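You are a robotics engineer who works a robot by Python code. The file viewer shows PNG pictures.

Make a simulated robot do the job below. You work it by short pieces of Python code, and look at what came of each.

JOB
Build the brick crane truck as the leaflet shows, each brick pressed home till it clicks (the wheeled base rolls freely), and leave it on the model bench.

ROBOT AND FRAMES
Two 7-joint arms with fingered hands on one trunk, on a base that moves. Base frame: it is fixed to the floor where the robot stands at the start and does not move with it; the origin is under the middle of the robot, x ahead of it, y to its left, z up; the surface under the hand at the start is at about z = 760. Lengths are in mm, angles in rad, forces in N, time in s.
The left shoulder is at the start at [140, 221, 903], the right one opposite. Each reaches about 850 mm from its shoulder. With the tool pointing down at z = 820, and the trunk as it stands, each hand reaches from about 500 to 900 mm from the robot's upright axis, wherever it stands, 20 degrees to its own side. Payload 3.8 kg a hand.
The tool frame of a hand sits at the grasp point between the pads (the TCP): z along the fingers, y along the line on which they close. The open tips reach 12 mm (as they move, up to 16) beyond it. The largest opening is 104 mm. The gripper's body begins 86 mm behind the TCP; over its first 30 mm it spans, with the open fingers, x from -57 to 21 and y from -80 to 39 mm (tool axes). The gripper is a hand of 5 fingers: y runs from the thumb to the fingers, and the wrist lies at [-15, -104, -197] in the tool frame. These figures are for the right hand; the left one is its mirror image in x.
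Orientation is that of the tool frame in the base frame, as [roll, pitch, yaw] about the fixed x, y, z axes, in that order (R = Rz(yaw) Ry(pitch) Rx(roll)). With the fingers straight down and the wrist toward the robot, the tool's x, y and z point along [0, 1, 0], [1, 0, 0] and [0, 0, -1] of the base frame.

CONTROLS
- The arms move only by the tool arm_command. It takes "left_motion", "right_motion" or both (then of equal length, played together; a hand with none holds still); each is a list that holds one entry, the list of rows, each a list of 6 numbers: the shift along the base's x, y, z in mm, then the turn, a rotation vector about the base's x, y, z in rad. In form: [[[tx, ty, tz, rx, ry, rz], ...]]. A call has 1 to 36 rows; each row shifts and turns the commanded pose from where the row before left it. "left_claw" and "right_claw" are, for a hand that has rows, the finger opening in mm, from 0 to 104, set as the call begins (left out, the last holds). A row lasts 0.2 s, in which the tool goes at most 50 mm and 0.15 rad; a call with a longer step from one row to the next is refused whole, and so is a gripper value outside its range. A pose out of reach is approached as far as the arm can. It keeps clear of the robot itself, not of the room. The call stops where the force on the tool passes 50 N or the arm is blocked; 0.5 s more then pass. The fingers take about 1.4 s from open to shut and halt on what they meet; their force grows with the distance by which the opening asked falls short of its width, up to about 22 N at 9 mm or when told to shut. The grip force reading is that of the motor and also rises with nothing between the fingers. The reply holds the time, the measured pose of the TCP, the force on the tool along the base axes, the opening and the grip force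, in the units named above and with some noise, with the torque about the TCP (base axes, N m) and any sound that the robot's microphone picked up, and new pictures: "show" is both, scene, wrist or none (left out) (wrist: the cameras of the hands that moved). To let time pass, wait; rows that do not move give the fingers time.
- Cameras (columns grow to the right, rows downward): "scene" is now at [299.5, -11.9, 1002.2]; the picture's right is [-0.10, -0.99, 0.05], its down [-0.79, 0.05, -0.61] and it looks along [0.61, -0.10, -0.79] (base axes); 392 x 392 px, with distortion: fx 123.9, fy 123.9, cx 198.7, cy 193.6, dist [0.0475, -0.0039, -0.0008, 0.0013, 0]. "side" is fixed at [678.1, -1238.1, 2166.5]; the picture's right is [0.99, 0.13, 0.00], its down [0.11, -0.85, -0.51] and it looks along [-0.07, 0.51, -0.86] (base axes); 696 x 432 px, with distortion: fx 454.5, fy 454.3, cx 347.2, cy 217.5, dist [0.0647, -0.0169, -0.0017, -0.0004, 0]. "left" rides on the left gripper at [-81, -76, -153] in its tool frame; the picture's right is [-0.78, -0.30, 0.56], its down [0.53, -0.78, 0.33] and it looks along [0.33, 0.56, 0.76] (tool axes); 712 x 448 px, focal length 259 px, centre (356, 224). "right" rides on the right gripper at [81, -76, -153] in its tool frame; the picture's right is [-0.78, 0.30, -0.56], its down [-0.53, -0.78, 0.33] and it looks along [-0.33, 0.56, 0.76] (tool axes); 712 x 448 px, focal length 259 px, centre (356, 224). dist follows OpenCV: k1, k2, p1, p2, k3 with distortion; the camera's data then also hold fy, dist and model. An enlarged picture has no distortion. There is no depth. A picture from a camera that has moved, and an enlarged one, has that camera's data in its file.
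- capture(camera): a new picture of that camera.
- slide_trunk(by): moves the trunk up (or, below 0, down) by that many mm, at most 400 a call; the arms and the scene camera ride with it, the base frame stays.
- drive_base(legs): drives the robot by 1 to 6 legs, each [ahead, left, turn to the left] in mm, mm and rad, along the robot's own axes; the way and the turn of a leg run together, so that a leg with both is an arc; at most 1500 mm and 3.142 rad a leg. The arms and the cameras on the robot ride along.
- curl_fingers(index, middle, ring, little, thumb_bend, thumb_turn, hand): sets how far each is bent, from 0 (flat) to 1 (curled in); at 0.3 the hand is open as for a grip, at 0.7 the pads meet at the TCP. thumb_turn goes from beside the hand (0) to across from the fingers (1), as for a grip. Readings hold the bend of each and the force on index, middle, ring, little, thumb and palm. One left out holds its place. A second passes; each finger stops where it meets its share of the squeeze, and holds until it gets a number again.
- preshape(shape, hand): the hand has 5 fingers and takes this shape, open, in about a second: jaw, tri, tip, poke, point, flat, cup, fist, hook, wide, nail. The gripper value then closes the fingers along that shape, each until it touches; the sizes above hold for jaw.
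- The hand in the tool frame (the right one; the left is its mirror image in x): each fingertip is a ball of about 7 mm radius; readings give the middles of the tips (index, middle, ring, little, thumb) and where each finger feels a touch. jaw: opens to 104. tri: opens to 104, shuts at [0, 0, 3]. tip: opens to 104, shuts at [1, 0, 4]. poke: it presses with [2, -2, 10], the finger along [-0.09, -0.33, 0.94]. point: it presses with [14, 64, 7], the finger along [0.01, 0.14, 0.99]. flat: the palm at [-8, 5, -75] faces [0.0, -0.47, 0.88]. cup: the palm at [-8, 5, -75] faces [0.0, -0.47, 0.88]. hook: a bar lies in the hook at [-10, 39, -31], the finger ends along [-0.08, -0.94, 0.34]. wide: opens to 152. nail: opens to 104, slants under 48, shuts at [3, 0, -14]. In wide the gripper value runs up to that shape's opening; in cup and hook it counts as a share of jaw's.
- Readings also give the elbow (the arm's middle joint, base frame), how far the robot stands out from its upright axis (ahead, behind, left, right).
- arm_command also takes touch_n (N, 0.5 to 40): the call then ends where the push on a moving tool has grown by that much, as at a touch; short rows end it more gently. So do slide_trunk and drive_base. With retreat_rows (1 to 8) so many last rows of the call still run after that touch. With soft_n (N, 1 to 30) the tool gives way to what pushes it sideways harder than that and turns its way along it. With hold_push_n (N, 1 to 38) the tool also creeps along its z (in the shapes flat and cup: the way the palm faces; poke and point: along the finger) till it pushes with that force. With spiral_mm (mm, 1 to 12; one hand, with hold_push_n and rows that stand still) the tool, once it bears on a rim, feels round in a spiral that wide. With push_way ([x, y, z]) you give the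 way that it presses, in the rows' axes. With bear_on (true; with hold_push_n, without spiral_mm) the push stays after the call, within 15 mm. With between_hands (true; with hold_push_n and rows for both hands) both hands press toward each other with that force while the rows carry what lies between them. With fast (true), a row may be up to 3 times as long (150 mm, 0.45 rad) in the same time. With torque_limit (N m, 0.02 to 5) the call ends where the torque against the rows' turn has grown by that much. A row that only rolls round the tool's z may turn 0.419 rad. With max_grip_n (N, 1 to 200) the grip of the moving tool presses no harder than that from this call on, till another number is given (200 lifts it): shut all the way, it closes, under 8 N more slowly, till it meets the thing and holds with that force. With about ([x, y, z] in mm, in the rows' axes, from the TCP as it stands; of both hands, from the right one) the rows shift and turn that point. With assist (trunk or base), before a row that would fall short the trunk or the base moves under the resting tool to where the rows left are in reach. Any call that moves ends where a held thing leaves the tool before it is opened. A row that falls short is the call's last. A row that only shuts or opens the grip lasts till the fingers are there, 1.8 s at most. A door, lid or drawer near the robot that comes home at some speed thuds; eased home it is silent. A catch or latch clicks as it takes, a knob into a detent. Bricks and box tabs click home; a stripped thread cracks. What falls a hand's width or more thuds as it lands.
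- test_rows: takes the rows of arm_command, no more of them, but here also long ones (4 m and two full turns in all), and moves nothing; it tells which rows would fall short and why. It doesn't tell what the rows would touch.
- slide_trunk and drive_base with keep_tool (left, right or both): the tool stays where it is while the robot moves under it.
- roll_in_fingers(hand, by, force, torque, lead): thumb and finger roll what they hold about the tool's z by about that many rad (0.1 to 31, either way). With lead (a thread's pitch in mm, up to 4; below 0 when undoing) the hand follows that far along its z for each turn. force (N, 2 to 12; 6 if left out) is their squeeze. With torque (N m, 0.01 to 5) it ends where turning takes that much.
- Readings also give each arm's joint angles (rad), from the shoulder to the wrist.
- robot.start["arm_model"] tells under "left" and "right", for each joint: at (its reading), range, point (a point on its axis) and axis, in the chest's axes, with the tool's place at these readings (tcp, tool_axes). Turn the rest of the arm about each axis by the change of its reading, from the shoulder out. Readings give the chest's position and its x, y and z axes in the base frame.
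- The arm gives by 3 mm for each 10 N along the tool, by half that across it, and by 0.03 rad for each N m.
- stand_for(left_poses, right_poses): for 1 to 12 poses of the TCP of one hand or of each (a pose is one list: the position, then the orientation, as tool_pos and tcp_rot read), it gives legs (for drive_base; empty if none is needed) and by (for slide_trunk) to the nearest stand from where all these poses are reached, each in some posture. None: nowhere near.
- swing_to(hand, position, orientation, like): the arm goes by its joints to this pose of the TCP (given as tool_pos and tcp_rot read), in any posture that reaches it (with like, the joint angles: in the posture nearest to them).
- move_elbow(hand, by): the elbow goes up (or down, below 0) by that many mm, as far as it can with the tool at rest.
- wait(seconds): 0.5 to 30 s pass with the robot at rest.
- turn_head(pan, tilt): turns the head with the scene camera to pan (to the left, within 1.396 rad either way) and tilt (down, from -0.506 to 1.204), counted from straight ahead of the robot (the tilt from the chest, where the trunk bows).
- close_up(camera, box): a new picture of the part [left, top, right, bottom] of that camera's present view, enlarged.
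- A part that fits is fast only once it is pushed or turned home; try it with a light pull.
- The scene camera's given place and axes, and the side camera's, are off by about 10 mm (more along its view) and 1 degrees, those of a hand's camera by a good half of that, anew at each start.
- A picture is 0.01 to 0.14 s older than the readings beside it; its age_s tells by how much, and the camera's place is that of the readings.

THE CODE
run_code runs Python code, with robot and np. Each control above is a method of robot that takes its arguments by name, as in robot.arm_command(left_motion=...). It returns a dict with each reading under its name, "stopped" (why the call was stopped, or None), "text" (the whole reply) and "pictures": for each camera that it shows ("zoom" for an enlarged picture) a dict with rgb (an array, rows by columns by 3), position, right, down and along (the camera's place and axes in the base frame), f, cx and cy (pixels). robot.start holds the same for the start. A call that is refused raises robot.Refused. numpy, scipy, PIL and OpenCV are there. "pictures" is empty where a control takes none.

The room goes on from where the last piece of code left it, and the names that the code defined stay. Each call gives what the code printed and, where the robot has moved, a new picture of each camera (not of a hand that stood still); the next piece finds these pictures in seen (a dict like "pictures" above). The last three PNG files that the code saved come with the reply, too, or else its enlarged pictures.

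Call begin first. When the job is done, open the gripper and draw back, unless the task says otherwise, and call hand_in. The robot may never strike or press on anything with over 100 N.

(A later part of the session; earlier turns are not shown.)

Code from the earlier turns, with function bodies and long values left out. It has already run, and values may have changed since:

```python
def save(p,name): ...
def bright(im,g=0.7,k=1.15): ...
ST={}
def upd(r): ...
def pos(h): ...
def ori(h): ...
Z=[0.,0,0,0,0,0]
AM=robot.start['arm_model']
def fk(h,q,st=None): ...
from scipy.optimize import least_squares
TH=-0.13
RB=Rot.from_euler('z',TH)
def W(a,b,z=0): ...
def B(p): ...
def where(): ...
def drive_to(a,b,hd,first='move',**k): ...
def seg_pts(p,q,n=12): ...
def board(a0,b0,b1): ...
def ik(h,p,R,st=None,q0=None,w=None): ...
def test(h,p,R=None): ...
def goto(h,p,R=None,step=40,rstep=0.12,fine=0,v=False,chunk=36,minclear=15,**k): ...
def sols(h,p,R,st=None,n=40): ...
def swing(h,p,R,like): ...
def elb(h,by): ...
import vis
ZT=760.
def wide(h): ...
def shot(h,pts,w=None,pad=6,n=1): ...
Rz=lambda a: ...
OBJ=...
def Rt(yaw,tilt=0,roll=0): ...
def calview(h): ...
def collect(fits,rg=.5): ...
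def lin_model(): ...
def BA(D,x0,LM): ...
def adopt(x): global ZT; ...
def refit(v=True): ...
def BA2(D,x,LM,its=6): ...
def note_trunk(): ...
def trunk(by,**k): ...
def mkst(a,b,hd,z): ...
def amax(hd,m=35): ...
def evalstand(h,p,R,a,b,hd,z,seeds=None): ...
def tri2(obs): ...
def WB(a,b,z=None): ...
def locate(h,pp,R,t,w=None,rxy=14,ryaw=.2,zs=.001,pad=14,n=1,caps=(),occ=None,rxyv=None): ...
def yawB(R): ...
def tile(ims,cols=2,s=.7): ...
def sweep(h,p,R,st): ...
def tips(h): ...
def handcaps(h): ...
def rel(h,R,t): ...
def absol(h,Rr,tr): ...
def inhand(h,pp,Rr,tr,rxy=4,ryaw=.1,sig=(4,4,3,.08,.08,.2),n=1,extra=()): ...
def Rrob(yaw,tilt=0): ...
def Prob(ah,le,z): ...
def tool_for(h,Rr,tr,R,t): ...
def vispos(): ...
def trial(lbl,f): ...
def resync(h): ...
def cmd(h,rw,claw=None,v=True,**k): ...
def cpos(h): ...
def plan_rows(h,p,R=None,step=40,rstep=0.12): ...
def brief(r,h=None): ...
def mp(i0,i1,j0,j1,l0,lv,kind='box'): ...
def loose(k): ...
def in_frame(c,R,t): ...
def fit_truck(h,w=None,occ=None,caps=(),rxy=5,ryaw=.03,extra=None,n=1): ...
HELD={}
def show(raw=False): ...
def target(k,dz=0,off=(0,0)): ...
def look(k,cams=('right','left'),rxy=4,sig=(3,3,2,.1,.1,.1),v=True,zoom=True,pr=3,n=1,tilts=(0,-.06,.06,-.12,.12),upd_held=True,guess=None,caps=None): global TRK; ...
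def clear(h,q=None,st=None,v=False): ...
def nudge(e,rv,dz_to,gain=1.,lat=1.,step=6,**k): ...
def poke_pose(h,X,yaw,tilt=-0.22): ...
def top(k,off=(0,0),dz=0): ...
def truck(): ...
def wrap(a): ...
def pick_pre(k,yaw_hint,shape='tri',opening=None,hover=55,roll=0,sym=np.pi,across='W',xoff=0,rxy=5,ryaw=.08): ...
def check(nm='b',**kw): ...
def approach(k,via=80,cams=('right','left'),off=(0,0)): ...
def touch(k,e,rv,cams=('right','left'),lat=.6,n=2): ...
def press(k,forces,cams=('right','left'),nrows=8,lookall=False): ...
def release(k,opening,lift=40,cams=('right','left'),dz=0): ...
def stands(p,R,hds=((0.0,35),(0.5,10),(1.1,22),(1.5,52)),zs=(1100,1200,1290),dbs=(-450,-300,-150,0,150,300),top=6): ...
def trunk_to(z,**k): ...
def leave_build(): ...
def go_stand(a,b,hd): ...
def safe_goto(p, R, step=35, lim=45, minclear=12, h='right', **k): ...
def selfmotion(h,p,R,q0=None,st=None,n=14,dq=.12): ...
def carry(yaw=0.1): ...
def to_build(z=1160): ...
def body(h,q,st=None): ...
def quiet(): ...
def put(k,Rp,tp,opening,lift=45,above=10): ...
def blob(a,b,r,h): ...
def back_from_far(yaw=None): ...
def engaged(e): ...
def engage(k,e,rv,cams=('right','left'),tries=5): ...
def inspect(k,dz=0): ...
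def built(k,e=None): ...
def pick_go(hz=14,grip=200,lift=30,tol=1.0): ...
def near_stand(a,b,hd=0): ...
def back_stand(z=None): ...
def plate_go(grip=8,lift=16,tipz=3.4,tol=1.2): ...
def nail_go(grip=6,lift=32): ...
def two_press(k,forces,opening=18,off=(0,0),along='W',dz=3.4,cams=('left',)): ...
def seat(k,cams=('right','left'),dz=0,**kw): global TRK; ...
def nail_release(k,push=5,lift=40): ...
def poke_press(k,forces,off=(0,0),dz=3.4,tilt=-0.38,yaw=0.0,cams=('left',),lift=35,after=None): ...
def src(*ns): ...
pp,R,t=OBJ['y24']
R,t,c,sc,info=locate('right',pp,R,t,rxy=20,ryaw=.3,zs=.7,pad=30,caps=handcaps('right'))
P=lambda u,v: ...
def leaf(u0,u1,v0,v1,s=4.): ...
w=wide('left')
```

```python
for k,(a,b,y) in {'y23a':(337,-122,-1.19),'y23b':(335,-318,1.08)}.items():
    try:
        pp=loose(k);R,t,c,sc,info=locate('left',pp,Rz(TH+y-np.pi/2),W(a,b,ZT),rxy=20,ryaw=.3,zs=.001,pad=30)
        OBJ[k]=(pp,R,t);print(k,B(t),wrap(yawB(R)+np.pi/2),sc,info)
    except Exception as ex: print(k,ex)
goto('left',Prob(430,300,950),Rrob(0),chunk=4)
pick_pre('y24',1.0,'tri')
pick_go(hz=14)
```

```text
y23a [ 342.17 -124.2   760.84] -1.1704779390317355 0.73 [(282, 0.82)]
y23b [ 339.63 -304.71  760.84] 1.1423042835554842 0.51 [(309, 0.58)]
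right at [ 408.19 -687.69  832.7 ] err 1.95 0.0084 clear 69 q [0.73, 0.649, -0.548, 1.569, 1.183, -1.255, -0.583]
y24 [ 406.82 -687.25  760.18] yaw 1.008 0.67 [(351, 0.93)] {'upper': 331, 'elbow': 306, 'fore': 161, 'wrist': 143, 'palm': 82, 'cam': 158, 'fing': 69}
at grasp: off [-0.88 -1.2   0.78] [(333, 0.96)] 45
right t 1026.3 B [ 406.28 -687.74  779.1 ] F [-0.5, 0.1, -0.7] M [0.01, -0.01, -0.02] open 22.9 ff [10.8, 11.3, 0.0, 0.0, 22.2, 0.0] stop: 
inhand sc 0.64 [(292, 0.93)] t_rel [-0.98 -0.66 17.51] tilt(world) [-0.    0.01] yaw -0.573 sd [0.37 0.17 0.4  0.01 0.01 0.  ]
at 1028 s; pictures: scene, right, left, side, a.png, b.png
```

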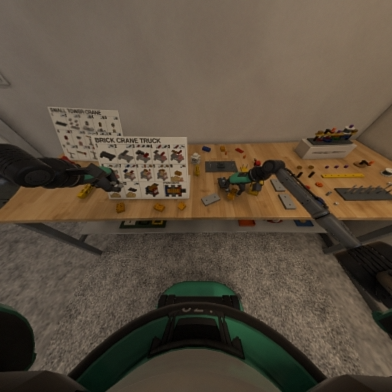

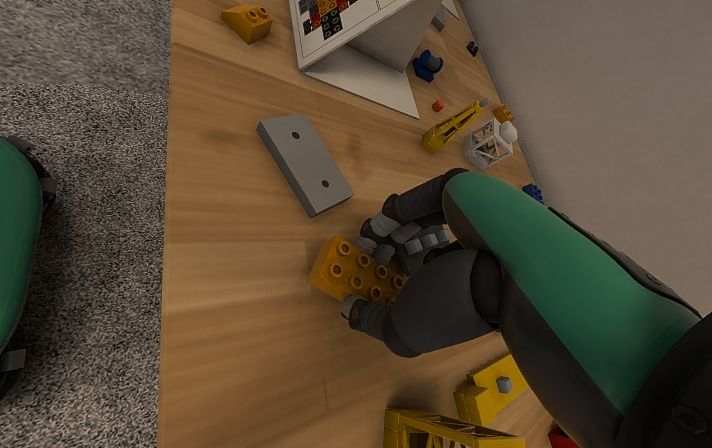

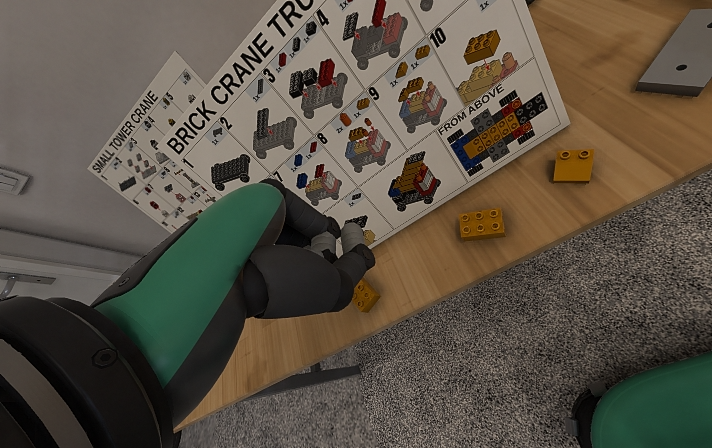

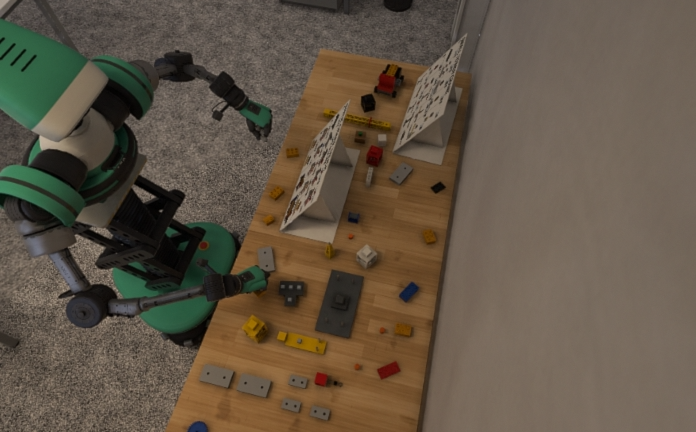

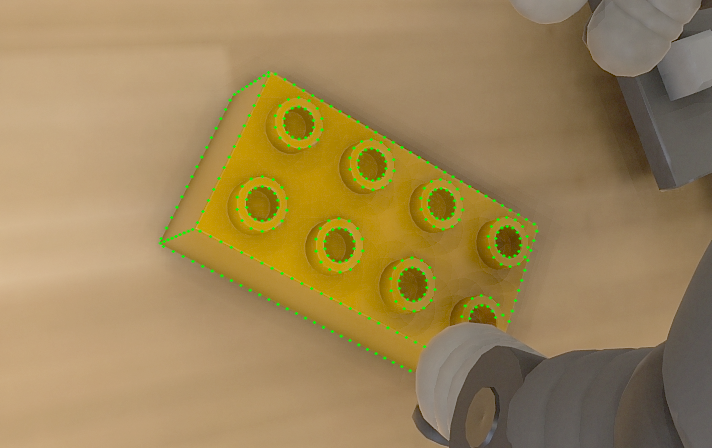

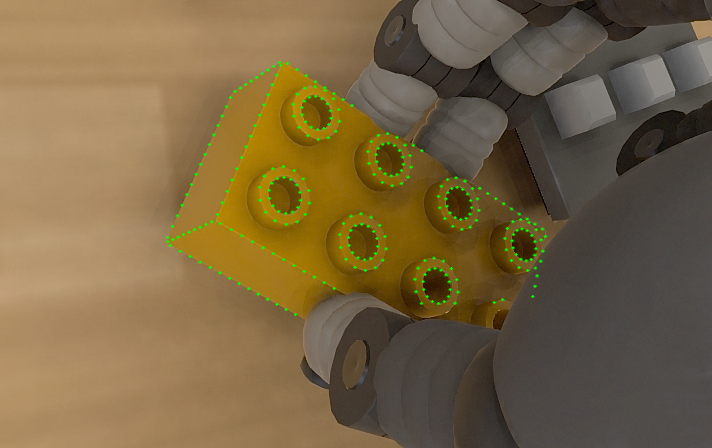

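```python
goto('right',np.r_[pos('right')[:2],945],None,step=30)
trunk_to(1365);carry()
to_build()
check()
e,rv=approach('y24',via=70,off=(-3.5,0));show()
```

```text
trunk 1368.4 stop: None clear 271 259
right at [ 345.41 -688.03 1145.3 ] err 2.14 0.0104 clear 292 q [0.597, 0.667, -0.497, 2.044, 0.597, -1.581, 0.588]
drive -> [-139.55  420.96    0.  ] stop: None []
drive -> [ -1.6  405.62   0.  ] stop: None []
trunk 1159.6 stop: None clear 428 106
build [487.58 234.79 937.9 ] [0.607, 0.63, -0.386, 2.192, 0.553, -1.684, 0.565] 103 187
inhand sc 0.63 [(283, 0.94)] t_rel [-1.45 -2.83 18.07] tilt(world) [-0.01  0.  ] yaw -1.468 sd [0.29 0.26 0.39 0.01 0.01 0.  ]
err L,W,z [-2.87  0.35 25.18] rot [0.003, 0.007, -0.005] | truck [628.09 323.38 792.16] [('r', 0.65, 0.84), ('l', 0.59, 0.65)] piece 0.66 [(285, 0.96), (263, 0.94)] sd [0.09 0.12 0.08]
err L,W,z [-3.49 -0.39 14.16] rot [-0.005, -0.003, 0.004] | truck [626.94 323.18 792.74] [('r', 0.63, 0.85), ('l', 0.53, 0.62)] piece 0.66 [(287, 0.96), (263, 0.95)] sd [0.09 0.12 0.08]
err L,W,z [-3.45  0.43  8.35] rot [0.004, -0.003, 0.003] | truck [627.57 323.04 793.39] [('r', 0.6, 0.85), ('l', 0.43, 0.65)] piece 0.63 [(276, 0.95), (254, 0.95)] sd [0.1  0.13 0.09]
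at 1055 s; pictures: scene, right, left, side, a.png, b.png
```

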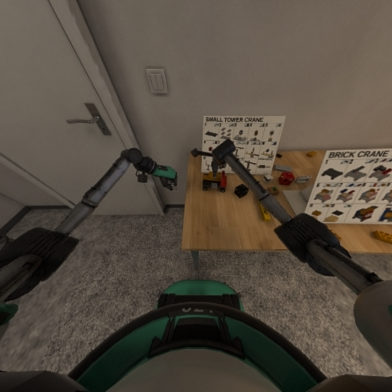

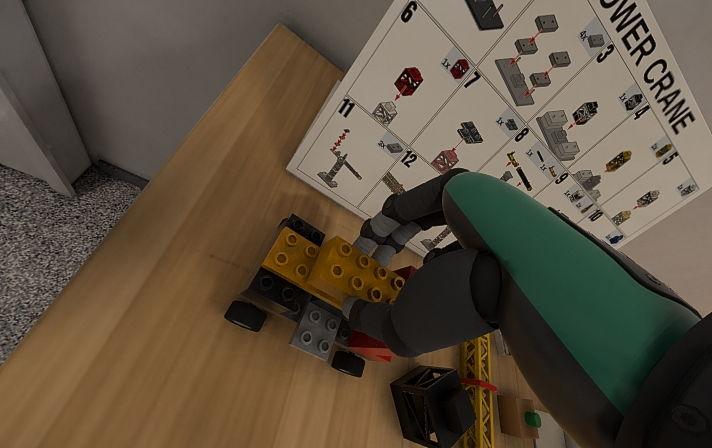

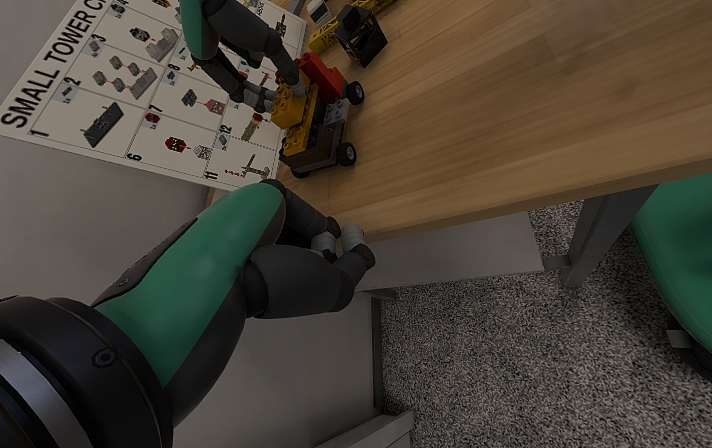

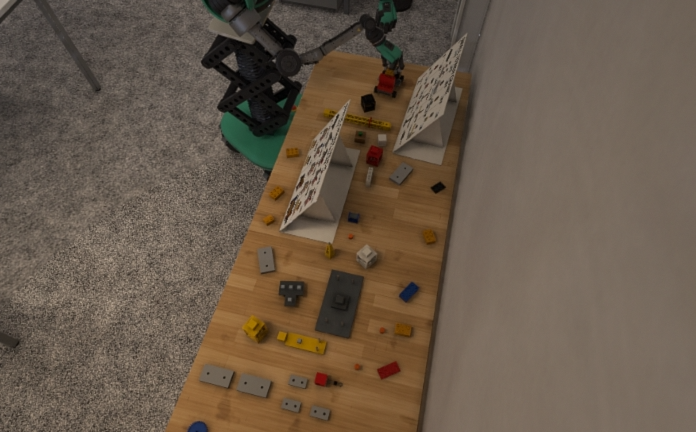

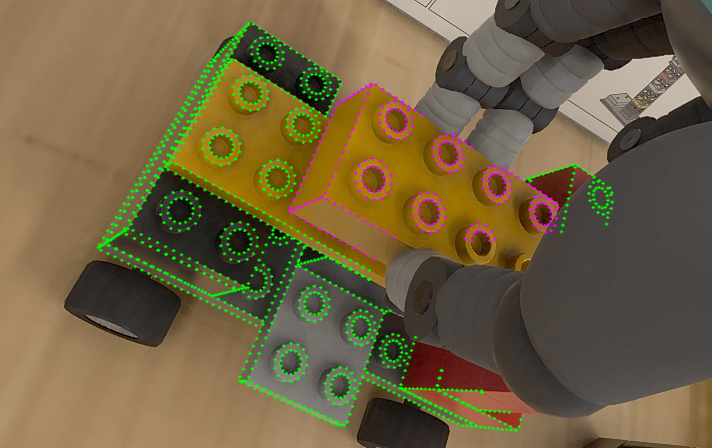

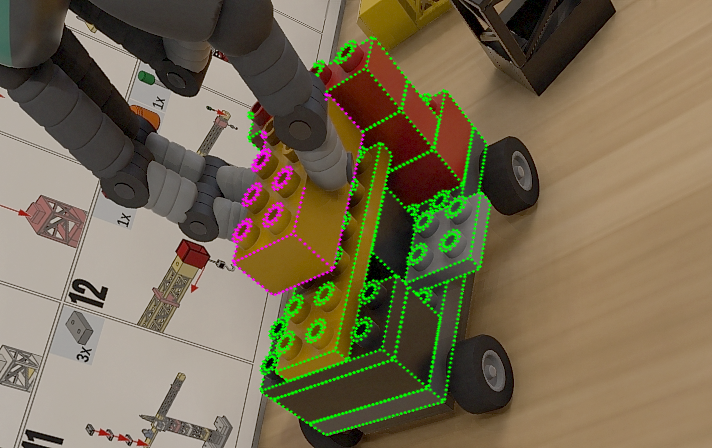

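```python
nudge(e,rv,7.5,lat=.95);e,rv=look('y24')
e,rv=engage('y24',e,rv);show()
```

```text
err L,W,z [-0.6  -0.19  8.45] rot [0.005, -0.003, -0.006] | truck [626.73 323.94 792.29] [('r', 0.63, 0.84), ('l', 0.52, 0.61)] piece 0.67 [(281, 0.96), (262, 0.96)] sd [0.1  0.12 0.08]
touch F [-0.3, -0.5, 0.4] stopped []
err L,W,z [ 0.01 -0.17  3.99] rot [0.004, -0.004, -0.002] | truck [628.44 323.54 792.84] [('r', 0.62, 0.83), ('l', 0.57, 0.63)] piece 0.62 [(283, 0.96), (254, 0.98)] sd [0.1  0.13 0.09]
at 1058 s; pictures: scene, right, side, a.png, b.png
```

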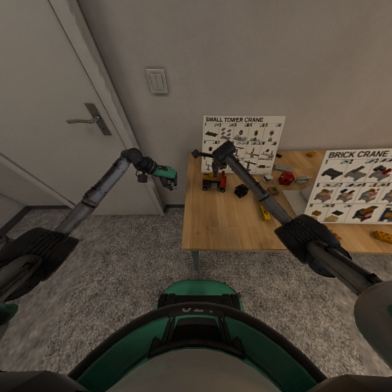

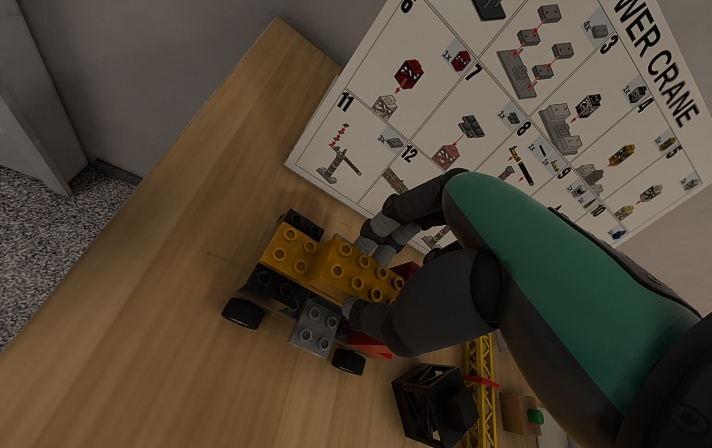

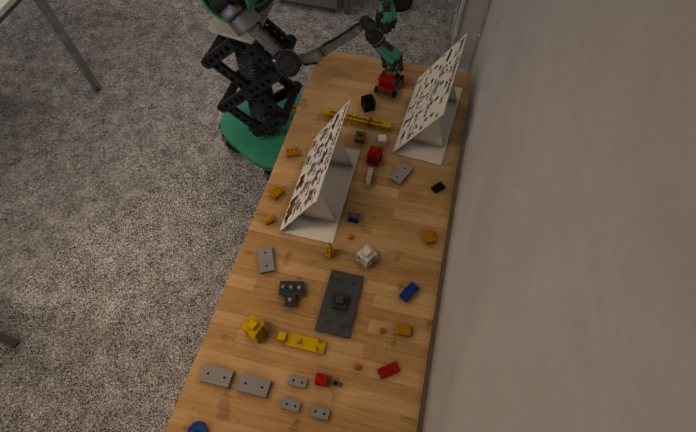

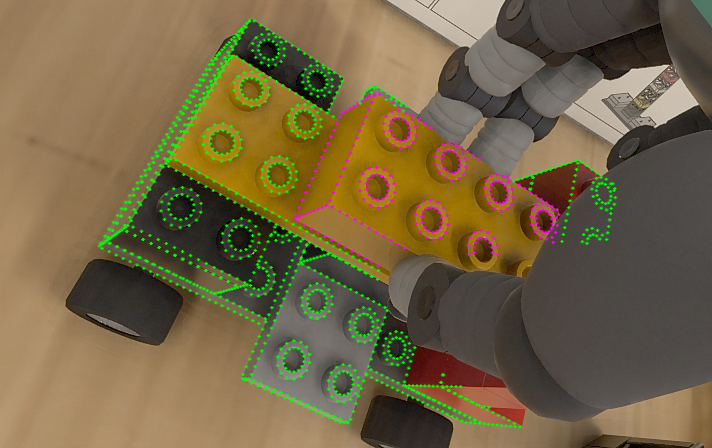

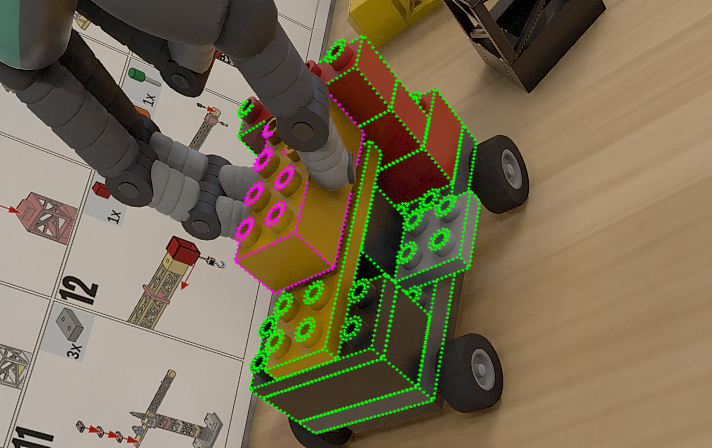

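```python
ok,e,rv=press('y24',(8,18,26,32),lookall=True);print(ok);show()
```

```text
right t 1060.0 B [631.37 326.   845.4 ] F [-1.1, 0.4, 6.9] M [-0.05, 0.0, 0.0] open 23.2 ff [11.8, 10.4, 0.0, 0.0, 23.5, 0.1] stop: 
err L,W,z [ 0.05 -0.14  3.59] rot [0.003, -0.004, -0.002] | truck [627.37 324.52 792.75] [('r', 0.63, 0.83), ('l', 0.59, 0.66)] piece 0.68 [(282, 0.95), (257, 0.93)] sd [0.1  0.12 0.09]
right t 1062.0 B [630.79 327.33 842.4 ] F [-2.5, -0.5, 17.2] M [0.02, 0.07, -0.05] open 24.5 ff [12.4, 10.6, 0.0, 0.0, 25.1, 0.0] stop: 
err L,W,z [ 0.06 -0.07  3.06] rot [0.013, -0.007, -0.001] | truck [628.89 325.21 793.16] [('r', 0.62, 0.82), ('l', 0.58, 0.65)] piece 0.48 [(283, 0.94), (250, 0.99)] sd [0.1  0.13 0.09]
right t 1063.9 B [631.08 328.99 839.3 ] F [-3.1, 0.5, 26.1] M [0.02, 0.12, -0.06] open 24.9 ff [12.6, 11.3, 0.0, 0.1, 26.3, 0.0] stop: 
   > heard: click
err L,W,z [-0.04 -0.16  0.43] rot [0.007, -0.002, -0.0] | truck [627.84 326.64 793.89] [('r', 0.54, 0.83), ('l', 0.57, 0.66)] piece 0.66 [(285, 0.94), (246, 0.94)] sd [0.1  0.13 0.1 ]
True
at 1064 s; pictures: scene, right, side, a.png, b.png
```

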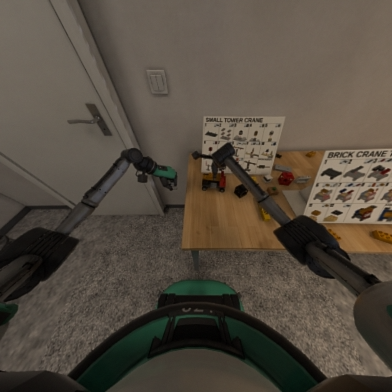

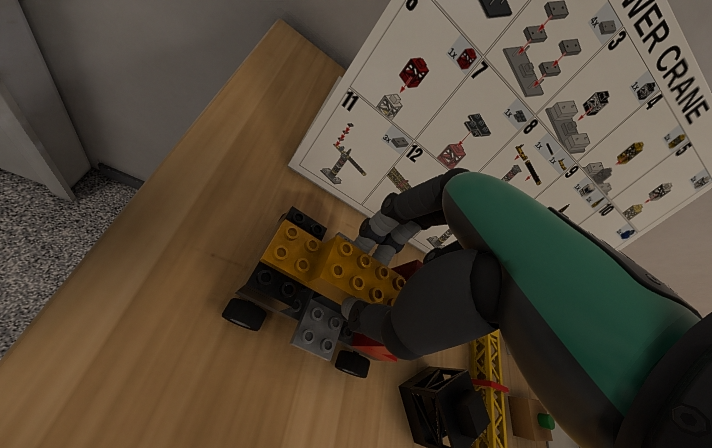

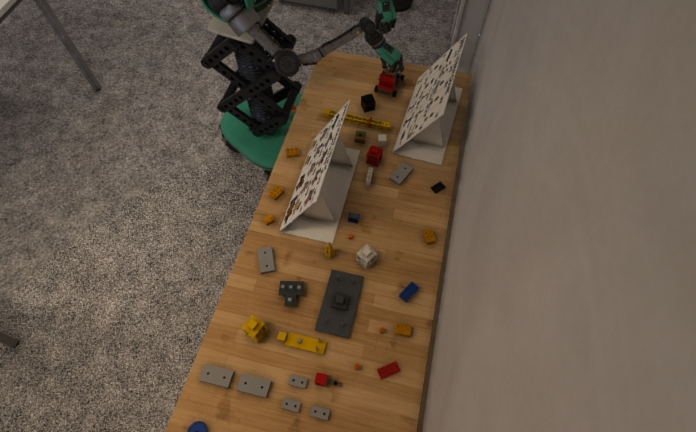

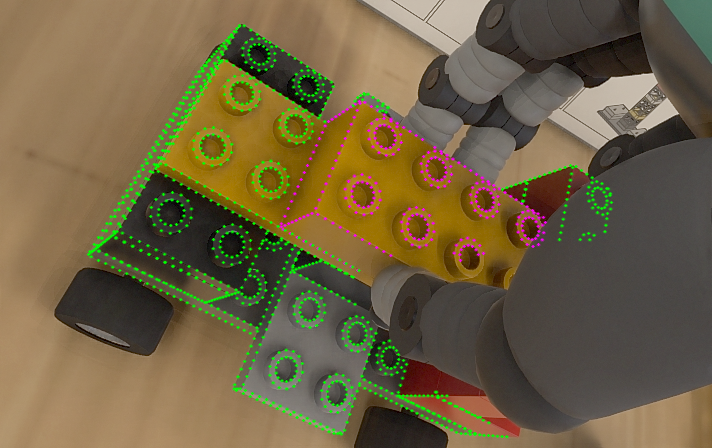

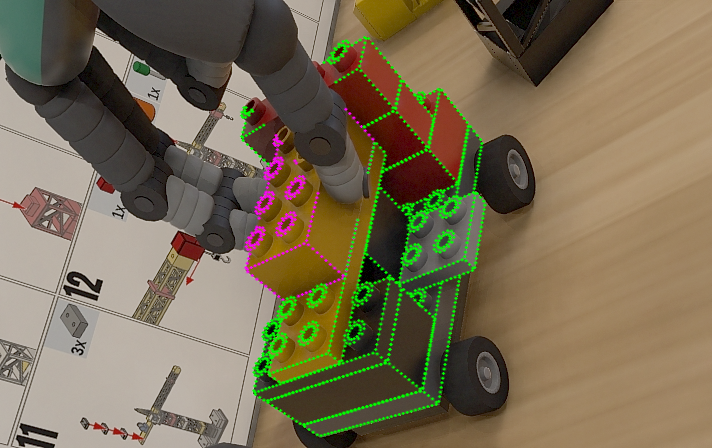

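```python
release('y24',46)
e,rv=inspect('y24');built('y24',e);show()
pp,R,t=OBJ['window']
for roll in (0,0.2,0.3):
    print('roll',roll);stands(t+[0,0,33],Rt(1.64,0,roll),top=4)
```

```text
right t 1069.5 B [629.92 325.51 880.9 ] F [0.2, -0.5, -0.5] M [-0.04, 0.01, 0.01] open 43.9 ff [0.0, 0.1, 0.0, 0.0, 0.1, 0.1] stop: 
err L,W,z [-0.03 -0.09  0.4 ] rot [0.006, -0.002, -0.0] | truck [629.26 324.31 792.05] [('r', 0.67, 0.87), ('l', 0.6, 0.65)] piece 0.71 [(341, 0.91), (355, 0.95)] sd [0.08 0.1  0.07]
err L,W,z [0.06 0.03 0.37] rot [0.007, -0.002, -0.001] | truck [628.33 323.38 793.18] [('r', 0.68, 0.84), ('l', 0.61, 0.65)] piece 0.71 [(366, 0.91), (355, 0.97)] sd [0.07 0.1  0.06]
roll 0
(1.5, 52, -617, 1100, 509, [(12, 993, 1.0), (6, 920, 0.7), (5, 918, 0.7), (17, 1086, 0.9), (18, 1093, 0.9)])
(1.1, 22, -17, 1290, 567, [(-24, 1109, 0.6), (-26, 1076, 0.6), (18, 1256, 1.0)])
(1.5, 52, -467, 1290, 540, [(15, 1137, 0.8), (-27, 1071, 0.9), (18, 1196, 0.6), (18, 1249, 0.4), (18, 1239, 1.1)])
(1.1, 22, -317, 1200, 501, [(-8, 1107, 0.9), (-30, 1021, 0.9), (0, 1121, 0.9), (18, 1174, 0.5), (18, 1166, 0.6)])
roll 0.2
(1.5, 52, -467, 1290, 574, [(4, 1110, 1.0), (-18, 1081, 0.9), (19, 1164, 0.6), (19, 1192, 0.2), (19, 1218, 1.0)])
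(1.5, 52, -617, 1100, 543, [(8, 977, 0.8), (-24, 921, 0.6), (-18, 926, 0.6), (18, 1077, 0.6), (15, 1064, 0.7)])
(1.1, 22, -167, 1290, 578, [(19, 1176, 0.5), (-29, 1090, 0.7), (19, 1175, 0.5), (19, 1207, 0.1), (19, 1218, 0.9)])
(1.1, 22, -167, 1200, 528, [(-31, 1062, 0.6), (-31, 996, 0.4), (19, 1196, 0.1), (19, 1175, 0.3), (19, 1226, 0.8)])
roll 0.3
(1.5, 52, -467, 1290, 592, [(5, 1110, 0.8), (-16, 1083, 0.8), (18, 1136, 0.8), (18, 1171, 0.3), (18, 1202, 0.8)])
(1.5, 52, -167, 1290, 567, [(-15, 1102, 0.5), (-27, 1072, 0.4), (0, 1127, 0.1), (18, 1245, 0.3), (18, 1247, 0.9)])
(1.1, 22, -17, 1200, 576, [(-27, 1055, 0.4), (-31, 1014, 0.2), (-27, 1054, 0.4), (-9, 1115, 0.1), (18, 1200, 0.7)])
(1.1, 22, -17, 1100, 542, [(-30, 960, 0.1), (-32, 944, 0.1), (-32, 944, 0.1), (-29, 1037, 0.4), (18, 1188, 0.6)])
at 1071 s; pictures: scene, right, side, a.png, b.png
```

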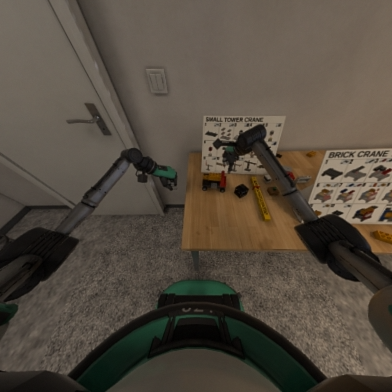

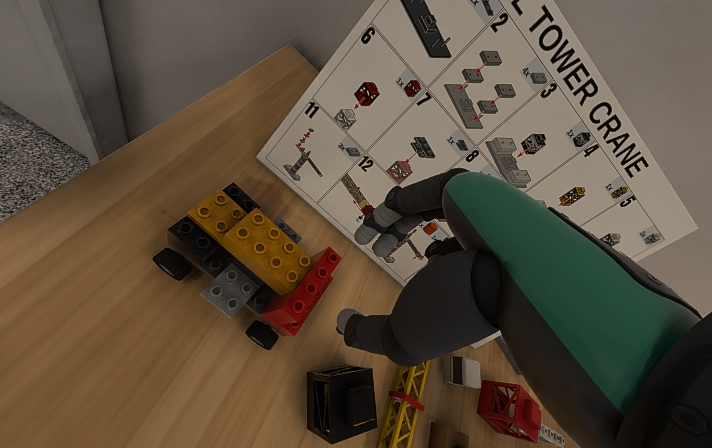

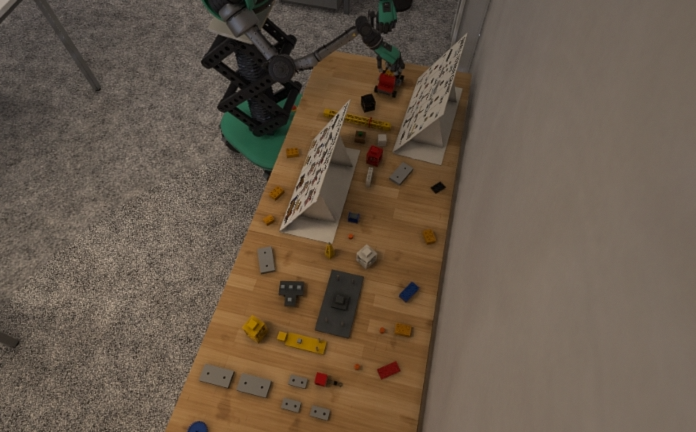

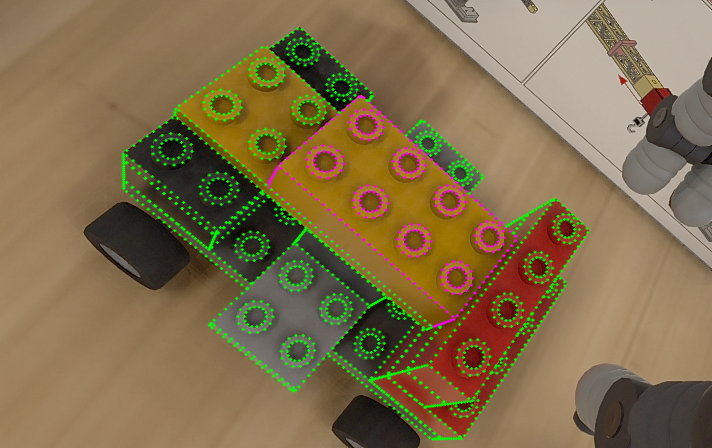

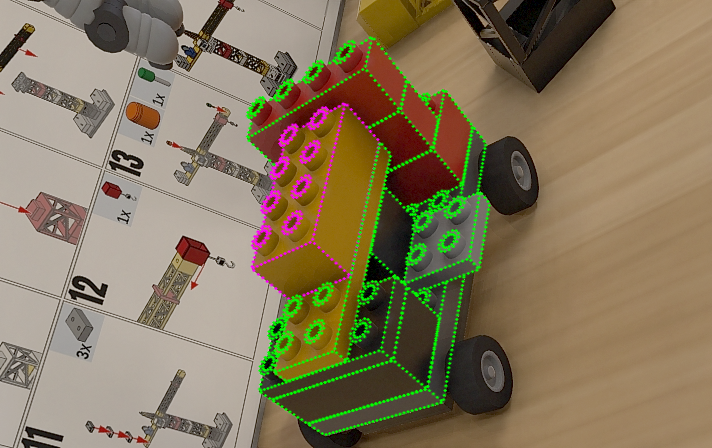

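```python
quiet()
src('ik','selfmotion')
pp,R,t=OBJ['window']
def stands2(p,R,hds=((0.0,35),(0.5,10),(1.1,22),(1.5,52)),zs=(1100,1200,1290,1365),dbs=(-600,-450,-300,-150,0,150,300),top=5,h='right',skip=('fing',)):
    out=[];pb=B(p);sx=1 if h=='right' else -1
    for hd,a in hds:
        for z in zs:
            for db in dbs:
                st=mkst(a,pb[1]+db,hd,z)
                sh=st['chest position']+np.array(st['chest axes']).T@[39.6,-221*sx,0];wr=p+R.apply([-15*sx,-104,-197]);d=np.linalg.norm(wr-sh)
                if d>590 or d<330: continue
                S=[]
                for q0 in ([-0.8,1.1,0.6,1.5,0.9,-1.1,0.9],[0.1,0.7,0,1.5,0.5,-1.3,0.7],[0.8,0.6,-0.8,1.5,0.4,-1.2,0.9],[1.3,1.1,-1.6,1.3,0.9,-0.9,0.9],[0.2,1.6,-1.2,1.3,1.2,-0.5,1.2]):
                    q,e=ik(h,p,R,st,q0=q0);rg=np.array(AM[h]['range'])
                    if e<1.5:
                        c=clear(h,q,st,v=True);m=min(c[k] for k in ('upper','elbow','fore'))
                        S.append((m,int(fk(h,q,st)[0][3][2]),round(float(min((q-rg[:,0]).min(),(rg[:,1]-q).min())),1)))
                if S: out.append((max(min(x[0],70)+40*min(x[2],.6) for x in S)+.3*min(70,min(x[0] for x in S)),hd,a,int(pb[1]+db),z,int(d),S,{k:c[k] for k in ('wrist','palm','cam','fing')}))
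    out.sort(key=lambda t:-t[0])
    for o in out[:top]: print(o[1:])
for roll in (0,0.15,0.3):
    print('roll',roll);stands2(t+[0,0,33],Rt(1.64,0,roll))
```

```text
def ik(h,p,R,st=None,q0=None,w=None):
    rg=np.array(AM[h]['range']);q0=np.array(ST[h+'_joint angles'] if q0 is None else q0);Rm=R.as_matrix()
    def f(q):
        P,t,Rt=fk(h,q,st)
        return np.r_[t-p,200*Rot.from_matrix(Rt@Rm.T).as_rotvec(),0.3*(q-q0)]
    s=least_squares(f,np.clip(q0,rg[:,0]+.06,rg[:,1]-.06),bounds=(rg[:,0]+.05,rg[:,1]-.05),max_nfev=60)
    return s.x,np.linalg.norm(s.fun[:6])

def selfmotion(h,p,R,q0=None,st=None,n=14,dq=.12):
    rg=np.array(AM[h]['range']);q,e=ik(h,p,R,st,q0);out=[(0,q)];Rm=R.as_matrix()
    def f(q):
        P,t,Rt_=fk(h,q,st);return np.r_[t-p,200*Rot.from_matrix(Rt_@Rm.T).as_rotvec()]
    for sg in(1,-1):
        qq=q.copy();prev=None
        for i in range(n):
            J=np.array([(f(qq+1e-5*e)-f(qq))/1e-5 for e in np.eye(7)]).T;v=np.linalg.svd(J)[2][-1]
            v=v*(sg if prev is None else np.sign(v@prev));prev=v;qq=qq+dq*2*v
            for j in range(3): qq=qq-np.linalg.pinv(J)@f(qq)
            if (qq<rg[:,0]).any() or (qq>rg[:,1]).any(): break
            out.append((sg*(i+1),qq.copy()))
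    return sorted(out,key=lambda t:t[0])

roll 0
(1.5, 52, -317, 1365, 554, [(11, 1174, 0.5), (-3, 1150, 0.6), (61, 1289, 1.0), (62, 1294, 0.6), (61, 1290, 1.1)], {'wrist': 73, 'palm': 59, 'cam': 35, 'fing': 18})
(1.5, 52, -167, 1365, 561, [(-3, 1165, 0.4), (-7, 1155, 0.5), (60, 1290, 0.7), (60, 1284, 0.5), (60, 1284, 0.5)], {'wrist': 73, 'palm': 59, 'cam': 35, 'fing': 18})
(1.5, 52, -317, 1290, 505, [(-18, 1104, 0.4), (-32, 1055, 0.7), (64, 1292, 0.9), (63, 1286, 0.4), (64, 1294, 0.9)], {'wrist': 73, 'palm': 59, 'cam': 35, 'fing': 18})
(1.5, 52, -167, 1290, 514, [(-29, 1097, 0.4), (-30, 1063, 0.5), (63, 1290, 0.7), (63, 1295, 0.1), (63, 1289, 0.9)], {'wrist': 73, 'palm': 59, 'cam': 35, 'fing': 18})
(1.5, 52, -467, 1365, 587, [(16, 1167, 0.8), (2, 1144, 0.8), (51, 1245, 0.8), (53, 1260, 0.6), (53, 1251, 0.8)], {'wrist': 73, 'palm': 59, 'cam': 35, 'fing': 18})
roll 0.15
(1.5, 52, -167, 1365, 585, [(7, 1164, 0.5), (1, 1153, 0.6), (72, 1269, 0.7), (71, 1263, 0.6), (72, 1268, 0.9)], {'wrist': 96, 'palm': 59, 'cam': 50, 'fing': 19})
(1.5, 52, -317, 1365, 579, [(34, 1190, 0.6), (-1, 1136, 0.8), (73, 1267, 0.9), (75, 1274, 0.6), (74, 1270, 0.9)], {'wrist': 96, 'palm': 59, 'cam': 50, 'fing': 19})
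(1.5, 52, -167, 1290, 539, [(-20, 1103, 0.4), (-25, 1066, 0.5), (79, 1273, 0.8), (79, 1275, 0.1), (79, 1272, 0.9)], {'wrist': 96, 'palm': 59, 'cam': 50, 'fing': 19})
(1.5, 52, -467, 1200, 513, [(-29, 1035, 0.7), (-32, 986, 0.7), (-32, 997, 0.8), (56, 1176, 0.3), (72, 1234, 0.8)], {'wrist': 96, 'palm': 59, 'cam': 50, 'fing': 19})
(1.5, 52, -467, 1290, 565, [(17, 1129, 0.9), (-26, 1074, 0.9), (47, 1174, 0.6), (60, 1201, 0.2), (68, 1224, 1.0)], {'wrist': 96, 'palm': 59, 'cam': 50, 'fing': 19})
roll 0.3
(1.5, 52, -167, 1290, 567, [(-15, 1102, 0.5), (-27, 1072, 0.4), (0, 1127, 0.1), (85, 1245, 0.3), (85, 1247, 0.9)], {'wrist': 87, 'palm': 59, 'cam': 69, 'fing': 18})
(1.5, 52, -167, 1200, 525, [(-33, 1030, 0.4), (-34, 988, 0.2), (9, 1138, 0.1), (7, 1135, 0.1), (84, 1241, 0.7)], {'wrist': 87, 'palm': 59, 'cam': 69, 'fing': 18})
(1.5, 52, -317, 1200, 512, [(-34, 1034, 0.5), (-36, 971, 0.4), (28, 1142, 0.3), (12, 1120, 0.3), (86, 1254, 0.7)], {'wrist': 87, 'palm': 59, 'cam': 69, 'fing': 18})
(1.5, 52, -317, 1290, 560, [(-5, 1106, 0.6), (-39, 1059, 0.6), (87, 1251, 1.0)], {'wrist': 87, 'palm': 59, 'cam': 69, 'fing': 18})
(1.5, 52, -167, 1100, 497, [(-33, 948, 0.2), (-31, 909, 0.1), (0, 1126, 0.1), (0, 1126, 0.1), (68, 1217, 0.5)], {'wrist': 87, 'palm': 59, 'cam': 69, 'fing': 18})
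at 1071 s; pictures: none, as the robot has not moved
```

```python
upd(robot.preshape(shape='tip',hand='right'));cmd('right',[Z],claw=78,v=False)
leave_build()
go_stand(52,-317,1.5)
safe_goto(W(690,-167,1130),Rt(1.64,0,0.15),lim=45)
print(B(ST['right_elbow']))
```

```text
trunk 1366.0 stop: None clear 506 270
travel [ 487.97  237.16 1144.8 ] [0.546, 0.546, -0.41, 2.03, 0.501, -1.651, 0.497] [ 165.48   44.12 1162.  ] [  62.92  877.16 1223.6 ]
drive -> [-60.47 406.19   0.  ] stop: None []
drive -> [ -65.83 -316.5     1.49] stop: None []
drive -> [  54.26 -313.21    1.49] stop: None []
right at [ 690.34 -167.52 1129.2 ] {'upper': 122, 'elbow': 97, 'fore': 130, 'wrist': 178, 'palm': 194, 'cam': 244, 'fing': 146} [-0.48, 0.735, 1.283, 1.618, 1.382, -1.758, -0.763]
[ 484.34 -421.57 1188.2 ]
at 1102 s; pictures: scene, right, left, side
```

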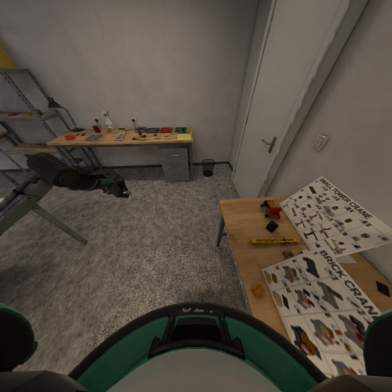

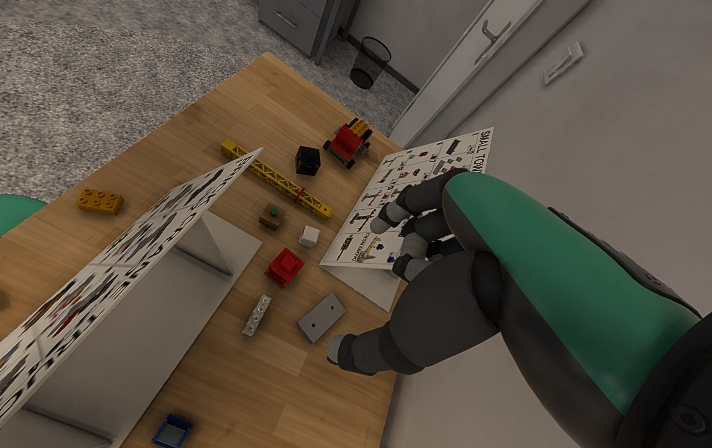

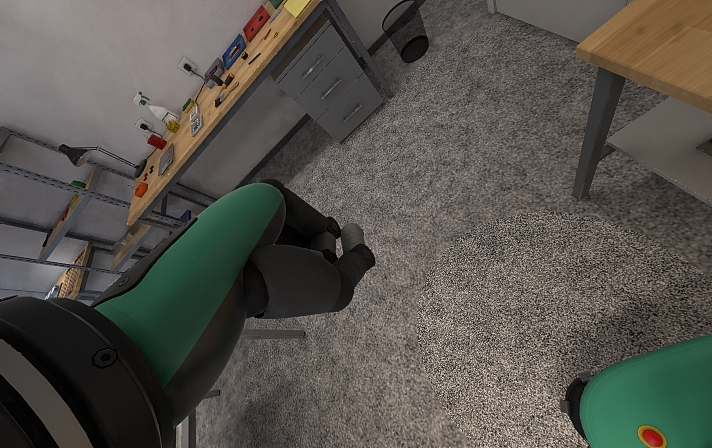

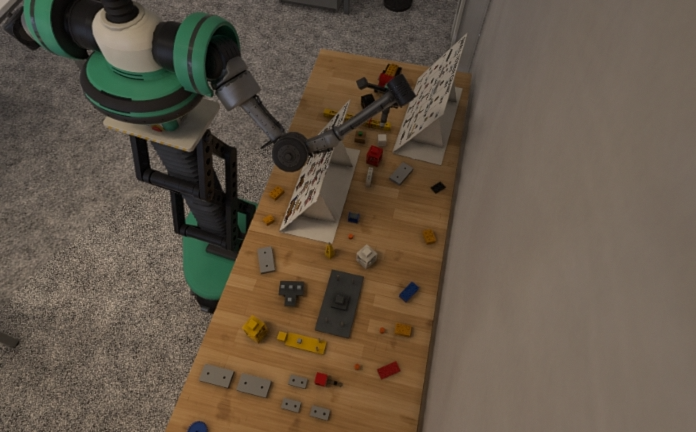

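```python
elb('right',80);resync('right')
elb('right',90);resync('right')
safe_goto(W(675,-170,1010),Rt(1.64,0,0.15),lim=70)
print(B(ST['right_elbow']))
safe_goto(W(665,-172,890),Rt(1.64,0,0.15),lim=60,step=25)
print(B(ST['right_elbow']))
cmd('right',[Z]*2,v=False)
pp,R,t=OBJ['window']
R,t,c,sc,info=locate('right',pp,R,t,rxy=6,ryaw=.1,zs=.7,pad=30,caps=handcaps('right'))
print(B(t),yawB(R)+np.pi/2,sc,info);save(vis.draw(c,[(pp,R,t)],g=.7),'a.png');save(c.rgb.astype(np.uint8),'b.png')
```

```text
None [-0.998, 0.838, 1.328, 1.62, 1.751, -1.417, -0.759] [ 499.94 -483.07 1268.7 ] 147
None [-1.15, 0.86, 1.347, 1.618, 1.852, -1.325, -0.784] [ 501.31 -492.77 1292.6 ] 146
right at [ 674.66 -169.47 1009.3 ] {'upper': 153, 'elbow': 128, 'fore': 140, 'wrist': 185, 'palm': 127, 'cam': 128, 'fing': 98} [-0.817, 0.703, 1.045, 1.56, 1.616, -1.279, -0.916]
[ 470.25 -477.37 1215.  ]
right at [ 665.3  -171.91  889.9 ] {'upper': 125, 'elbow': 100, 'fore': 65, 'wrist': 113, 'palm': 105, 'cam': 34, 'fing': 52} [-0.63, 0.644, 0.799, 1.307, 1.569, -1.143, -1.143]
[ 456.93 -451.07 1177.4 ]
[ 656.89 -167.39  761.02] 1.6363552877660377 0.77 [(283, 0.98)]
at 1109 s; pictures: scene, right, side, a.png, b.png
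```

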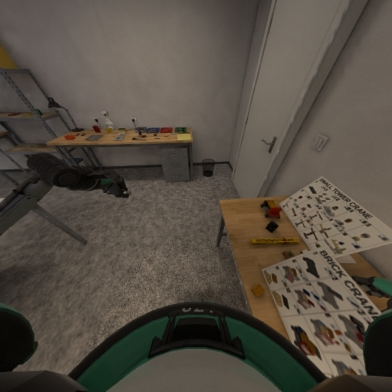

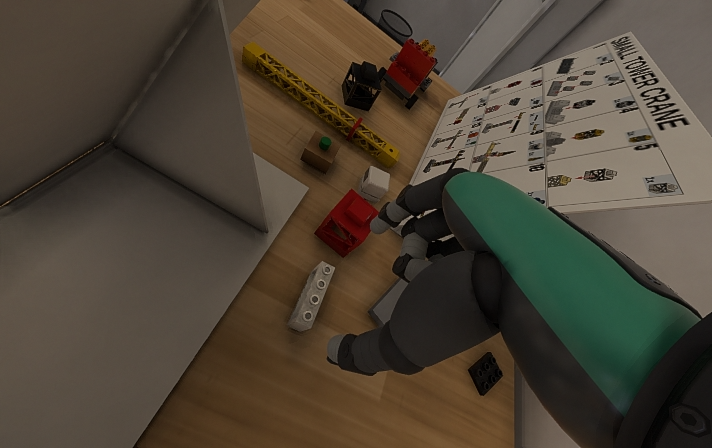

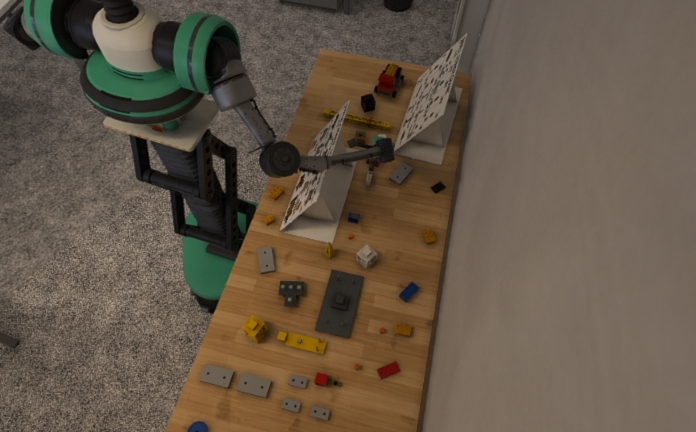

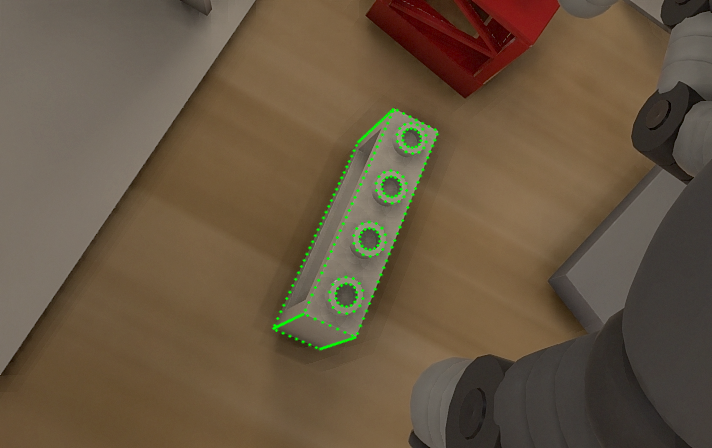

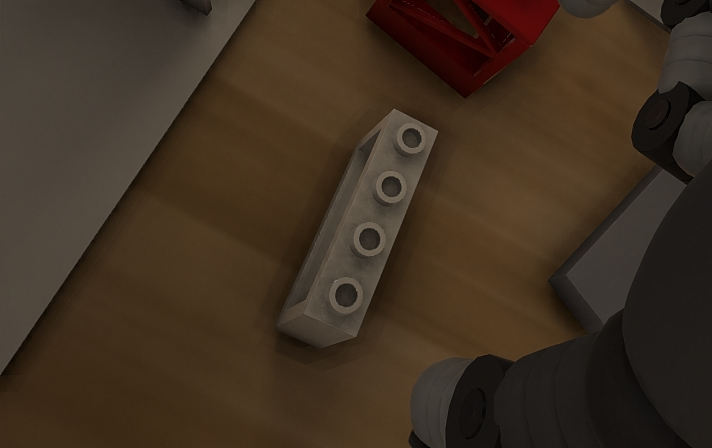

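```python
OBJ['window']=(pp,R,t)
def px2b(c,uv,z=None,x0=(650,-150)):
    z=ZT if z is None else z
    s=least_squares(lambda x:c.proj(W(x[0],x[1],z)[None])[0]-uv,x0);return s.x.round(1)
print('red corner',px2b(c,(466,97)),px2b(c,(366,15)),'grey',px2b(c,(549,283)),'sheet edge',px2b(c,(130,190)),'strut',px2b(c,(210,15)))
elb('right',120);resync('right');print(clear('right',v=True))
Rg=Rt(1.636,0,.15);tg=t+[0,0,30]-Rg.apply([0,0,3.4])
q,er=ik('right',tg,Rg);print(er,clear('right',q,v=True),B(fk('right',q)[0][3]))
print(test('right',tg,Rg));print(ST['right_fingertips']);quiet()
```

```text
red corner [ 674.6 -100.1] [627.8 -92.7] grey [ 729.7 -145.4] sheet edge [ 594.1 -184.5] strut [ 583.1 -123.6]
None [-1.134, 1.073, 0.529, 1.309, 2.424, -0.705, -1.386] [ 528.26 -445.88 1288.7 ] 34
{'upper': 212, 'elbow': 187, 'fore': 116, 'wrist': 113, 'palm': 105, 'cam': 34, 'fing': 53}
0.0019075594963364414 {'upper': 131, 'elbow': 106, 'fore': 42, 'wrist': 97, 'palm': 60, 'cam': 50, 'fing': 8} [ 502.56 -406.68 1204.17]
every row is in reach
right fingertips at the last pose, as now bent (base frame): [[632.0, -205.0, 792.0], [645.0, -255.0, 841.0], [662.0, -260.0, 846.0], [674.0, -263.0, 851.0], [626.0, -298.0, 792.0]]
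[[0.1, 46.4, 4.2], [-8.8, -2.2, -46.8], [-25.1, -7.4, -55.1], [-35.7, -8.6, -62.6], [0.5, -46.9, 3.2]]
at 1110 s; pictures: scene, side
```

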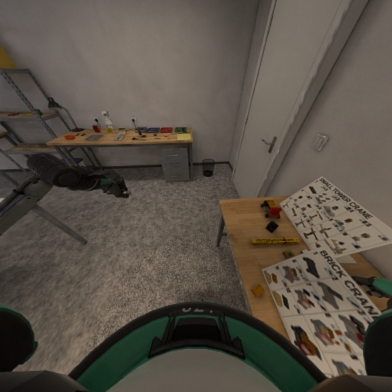

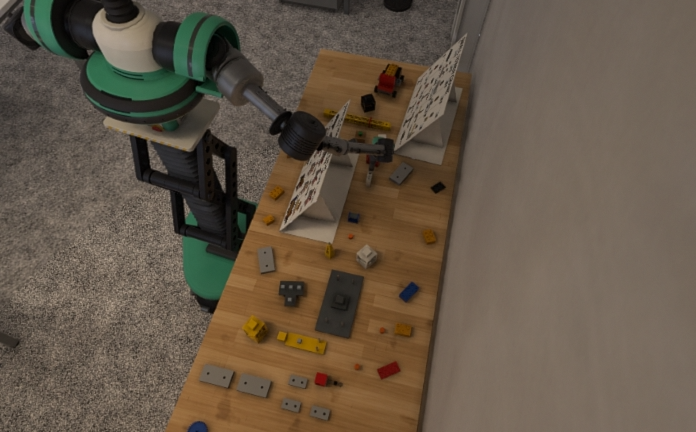

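```python
HELD.update(k='window',yaw=1.636,roll=.15,xoff=0,shape='tip')
OBJ['window']=(pp,R,t+W(0,-1.2,0))
Rg=Rt(1.636,0,.15);tg=t+W(0,-1.2,22)-Rg.apply([0,0,3.4])
goto('right',tg+[0,0,70],Rg,step=20,v=True);print(clear('right',v=True))
goto('right',tg+[0,0,40],Rg,step=20,v=True);print(clear('right',v=True))
elb('right',80);resync('right');print(clear('right',v=True))
q,er=ik('right',tg,Rg);print(er,clear('right',q,v=True),B(fk('right',q)[0][3]))
R1,t1,c,sc,info=locate('right',pp,R,t,rxy=4,ryaw=.05,zs=.7,pad=30,caps=handcaps('right'))
print(B(t1),yawB(R1)+np.pi/2,sc,info,B(pos('right')));save(vis.draw(c,[(pp,R1,t1)],g=.7),'a.png')
```

```text
right at [ 655.79 -168.61  857.2 ] err 1.80 0.0043 clear 21 q [-0.923, 1.005, 0.393, 1.243, 2.293, -0.707, -1.367]
{'upper': 180, 'elbow': 155, 'fore': 87, 'wrist': 96, 'palm': 103, 'cam': 21, 'fing': 22}
right at [ 657.42 -167.19  825.8 ] err 1.49 0.0052 clear 11 q [-0.738, 0.96, 0.269, 1.107, 2.271, -0.74, -1.44]
{'upper': 154, 'elbow': 129, 'fore': 65, 'wrist': 96, 'palm': 82, 'cam': 34, 'fing': 11}
None [-0.798, 1.183, -0.021, 1.108, 2.834, -0.625, -1.707] [ 538.9  -403.85 1270.2 ] 11
{'upper': 189, 'elbow': 164, 'fore': 82, 'wrist': 96, 'palm': 82, 'cam': 34, 'fing': 11}
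0.0008704707561716402 {'upper': 146, 'elbow': 121, 'fore': 52, 'wrist': 89, 'palm': 56, 'cam': 53, 'fing': 9} [ 522.21 -386.62 1224.53]
[ 657.03 -168.56  761.2 ] 1.6350446538609562 0.77 [(267, 0.9)] [ 657.73 -167.25  825.6 ]
at 1113 s; pictures: scene, right, side, a.png
```

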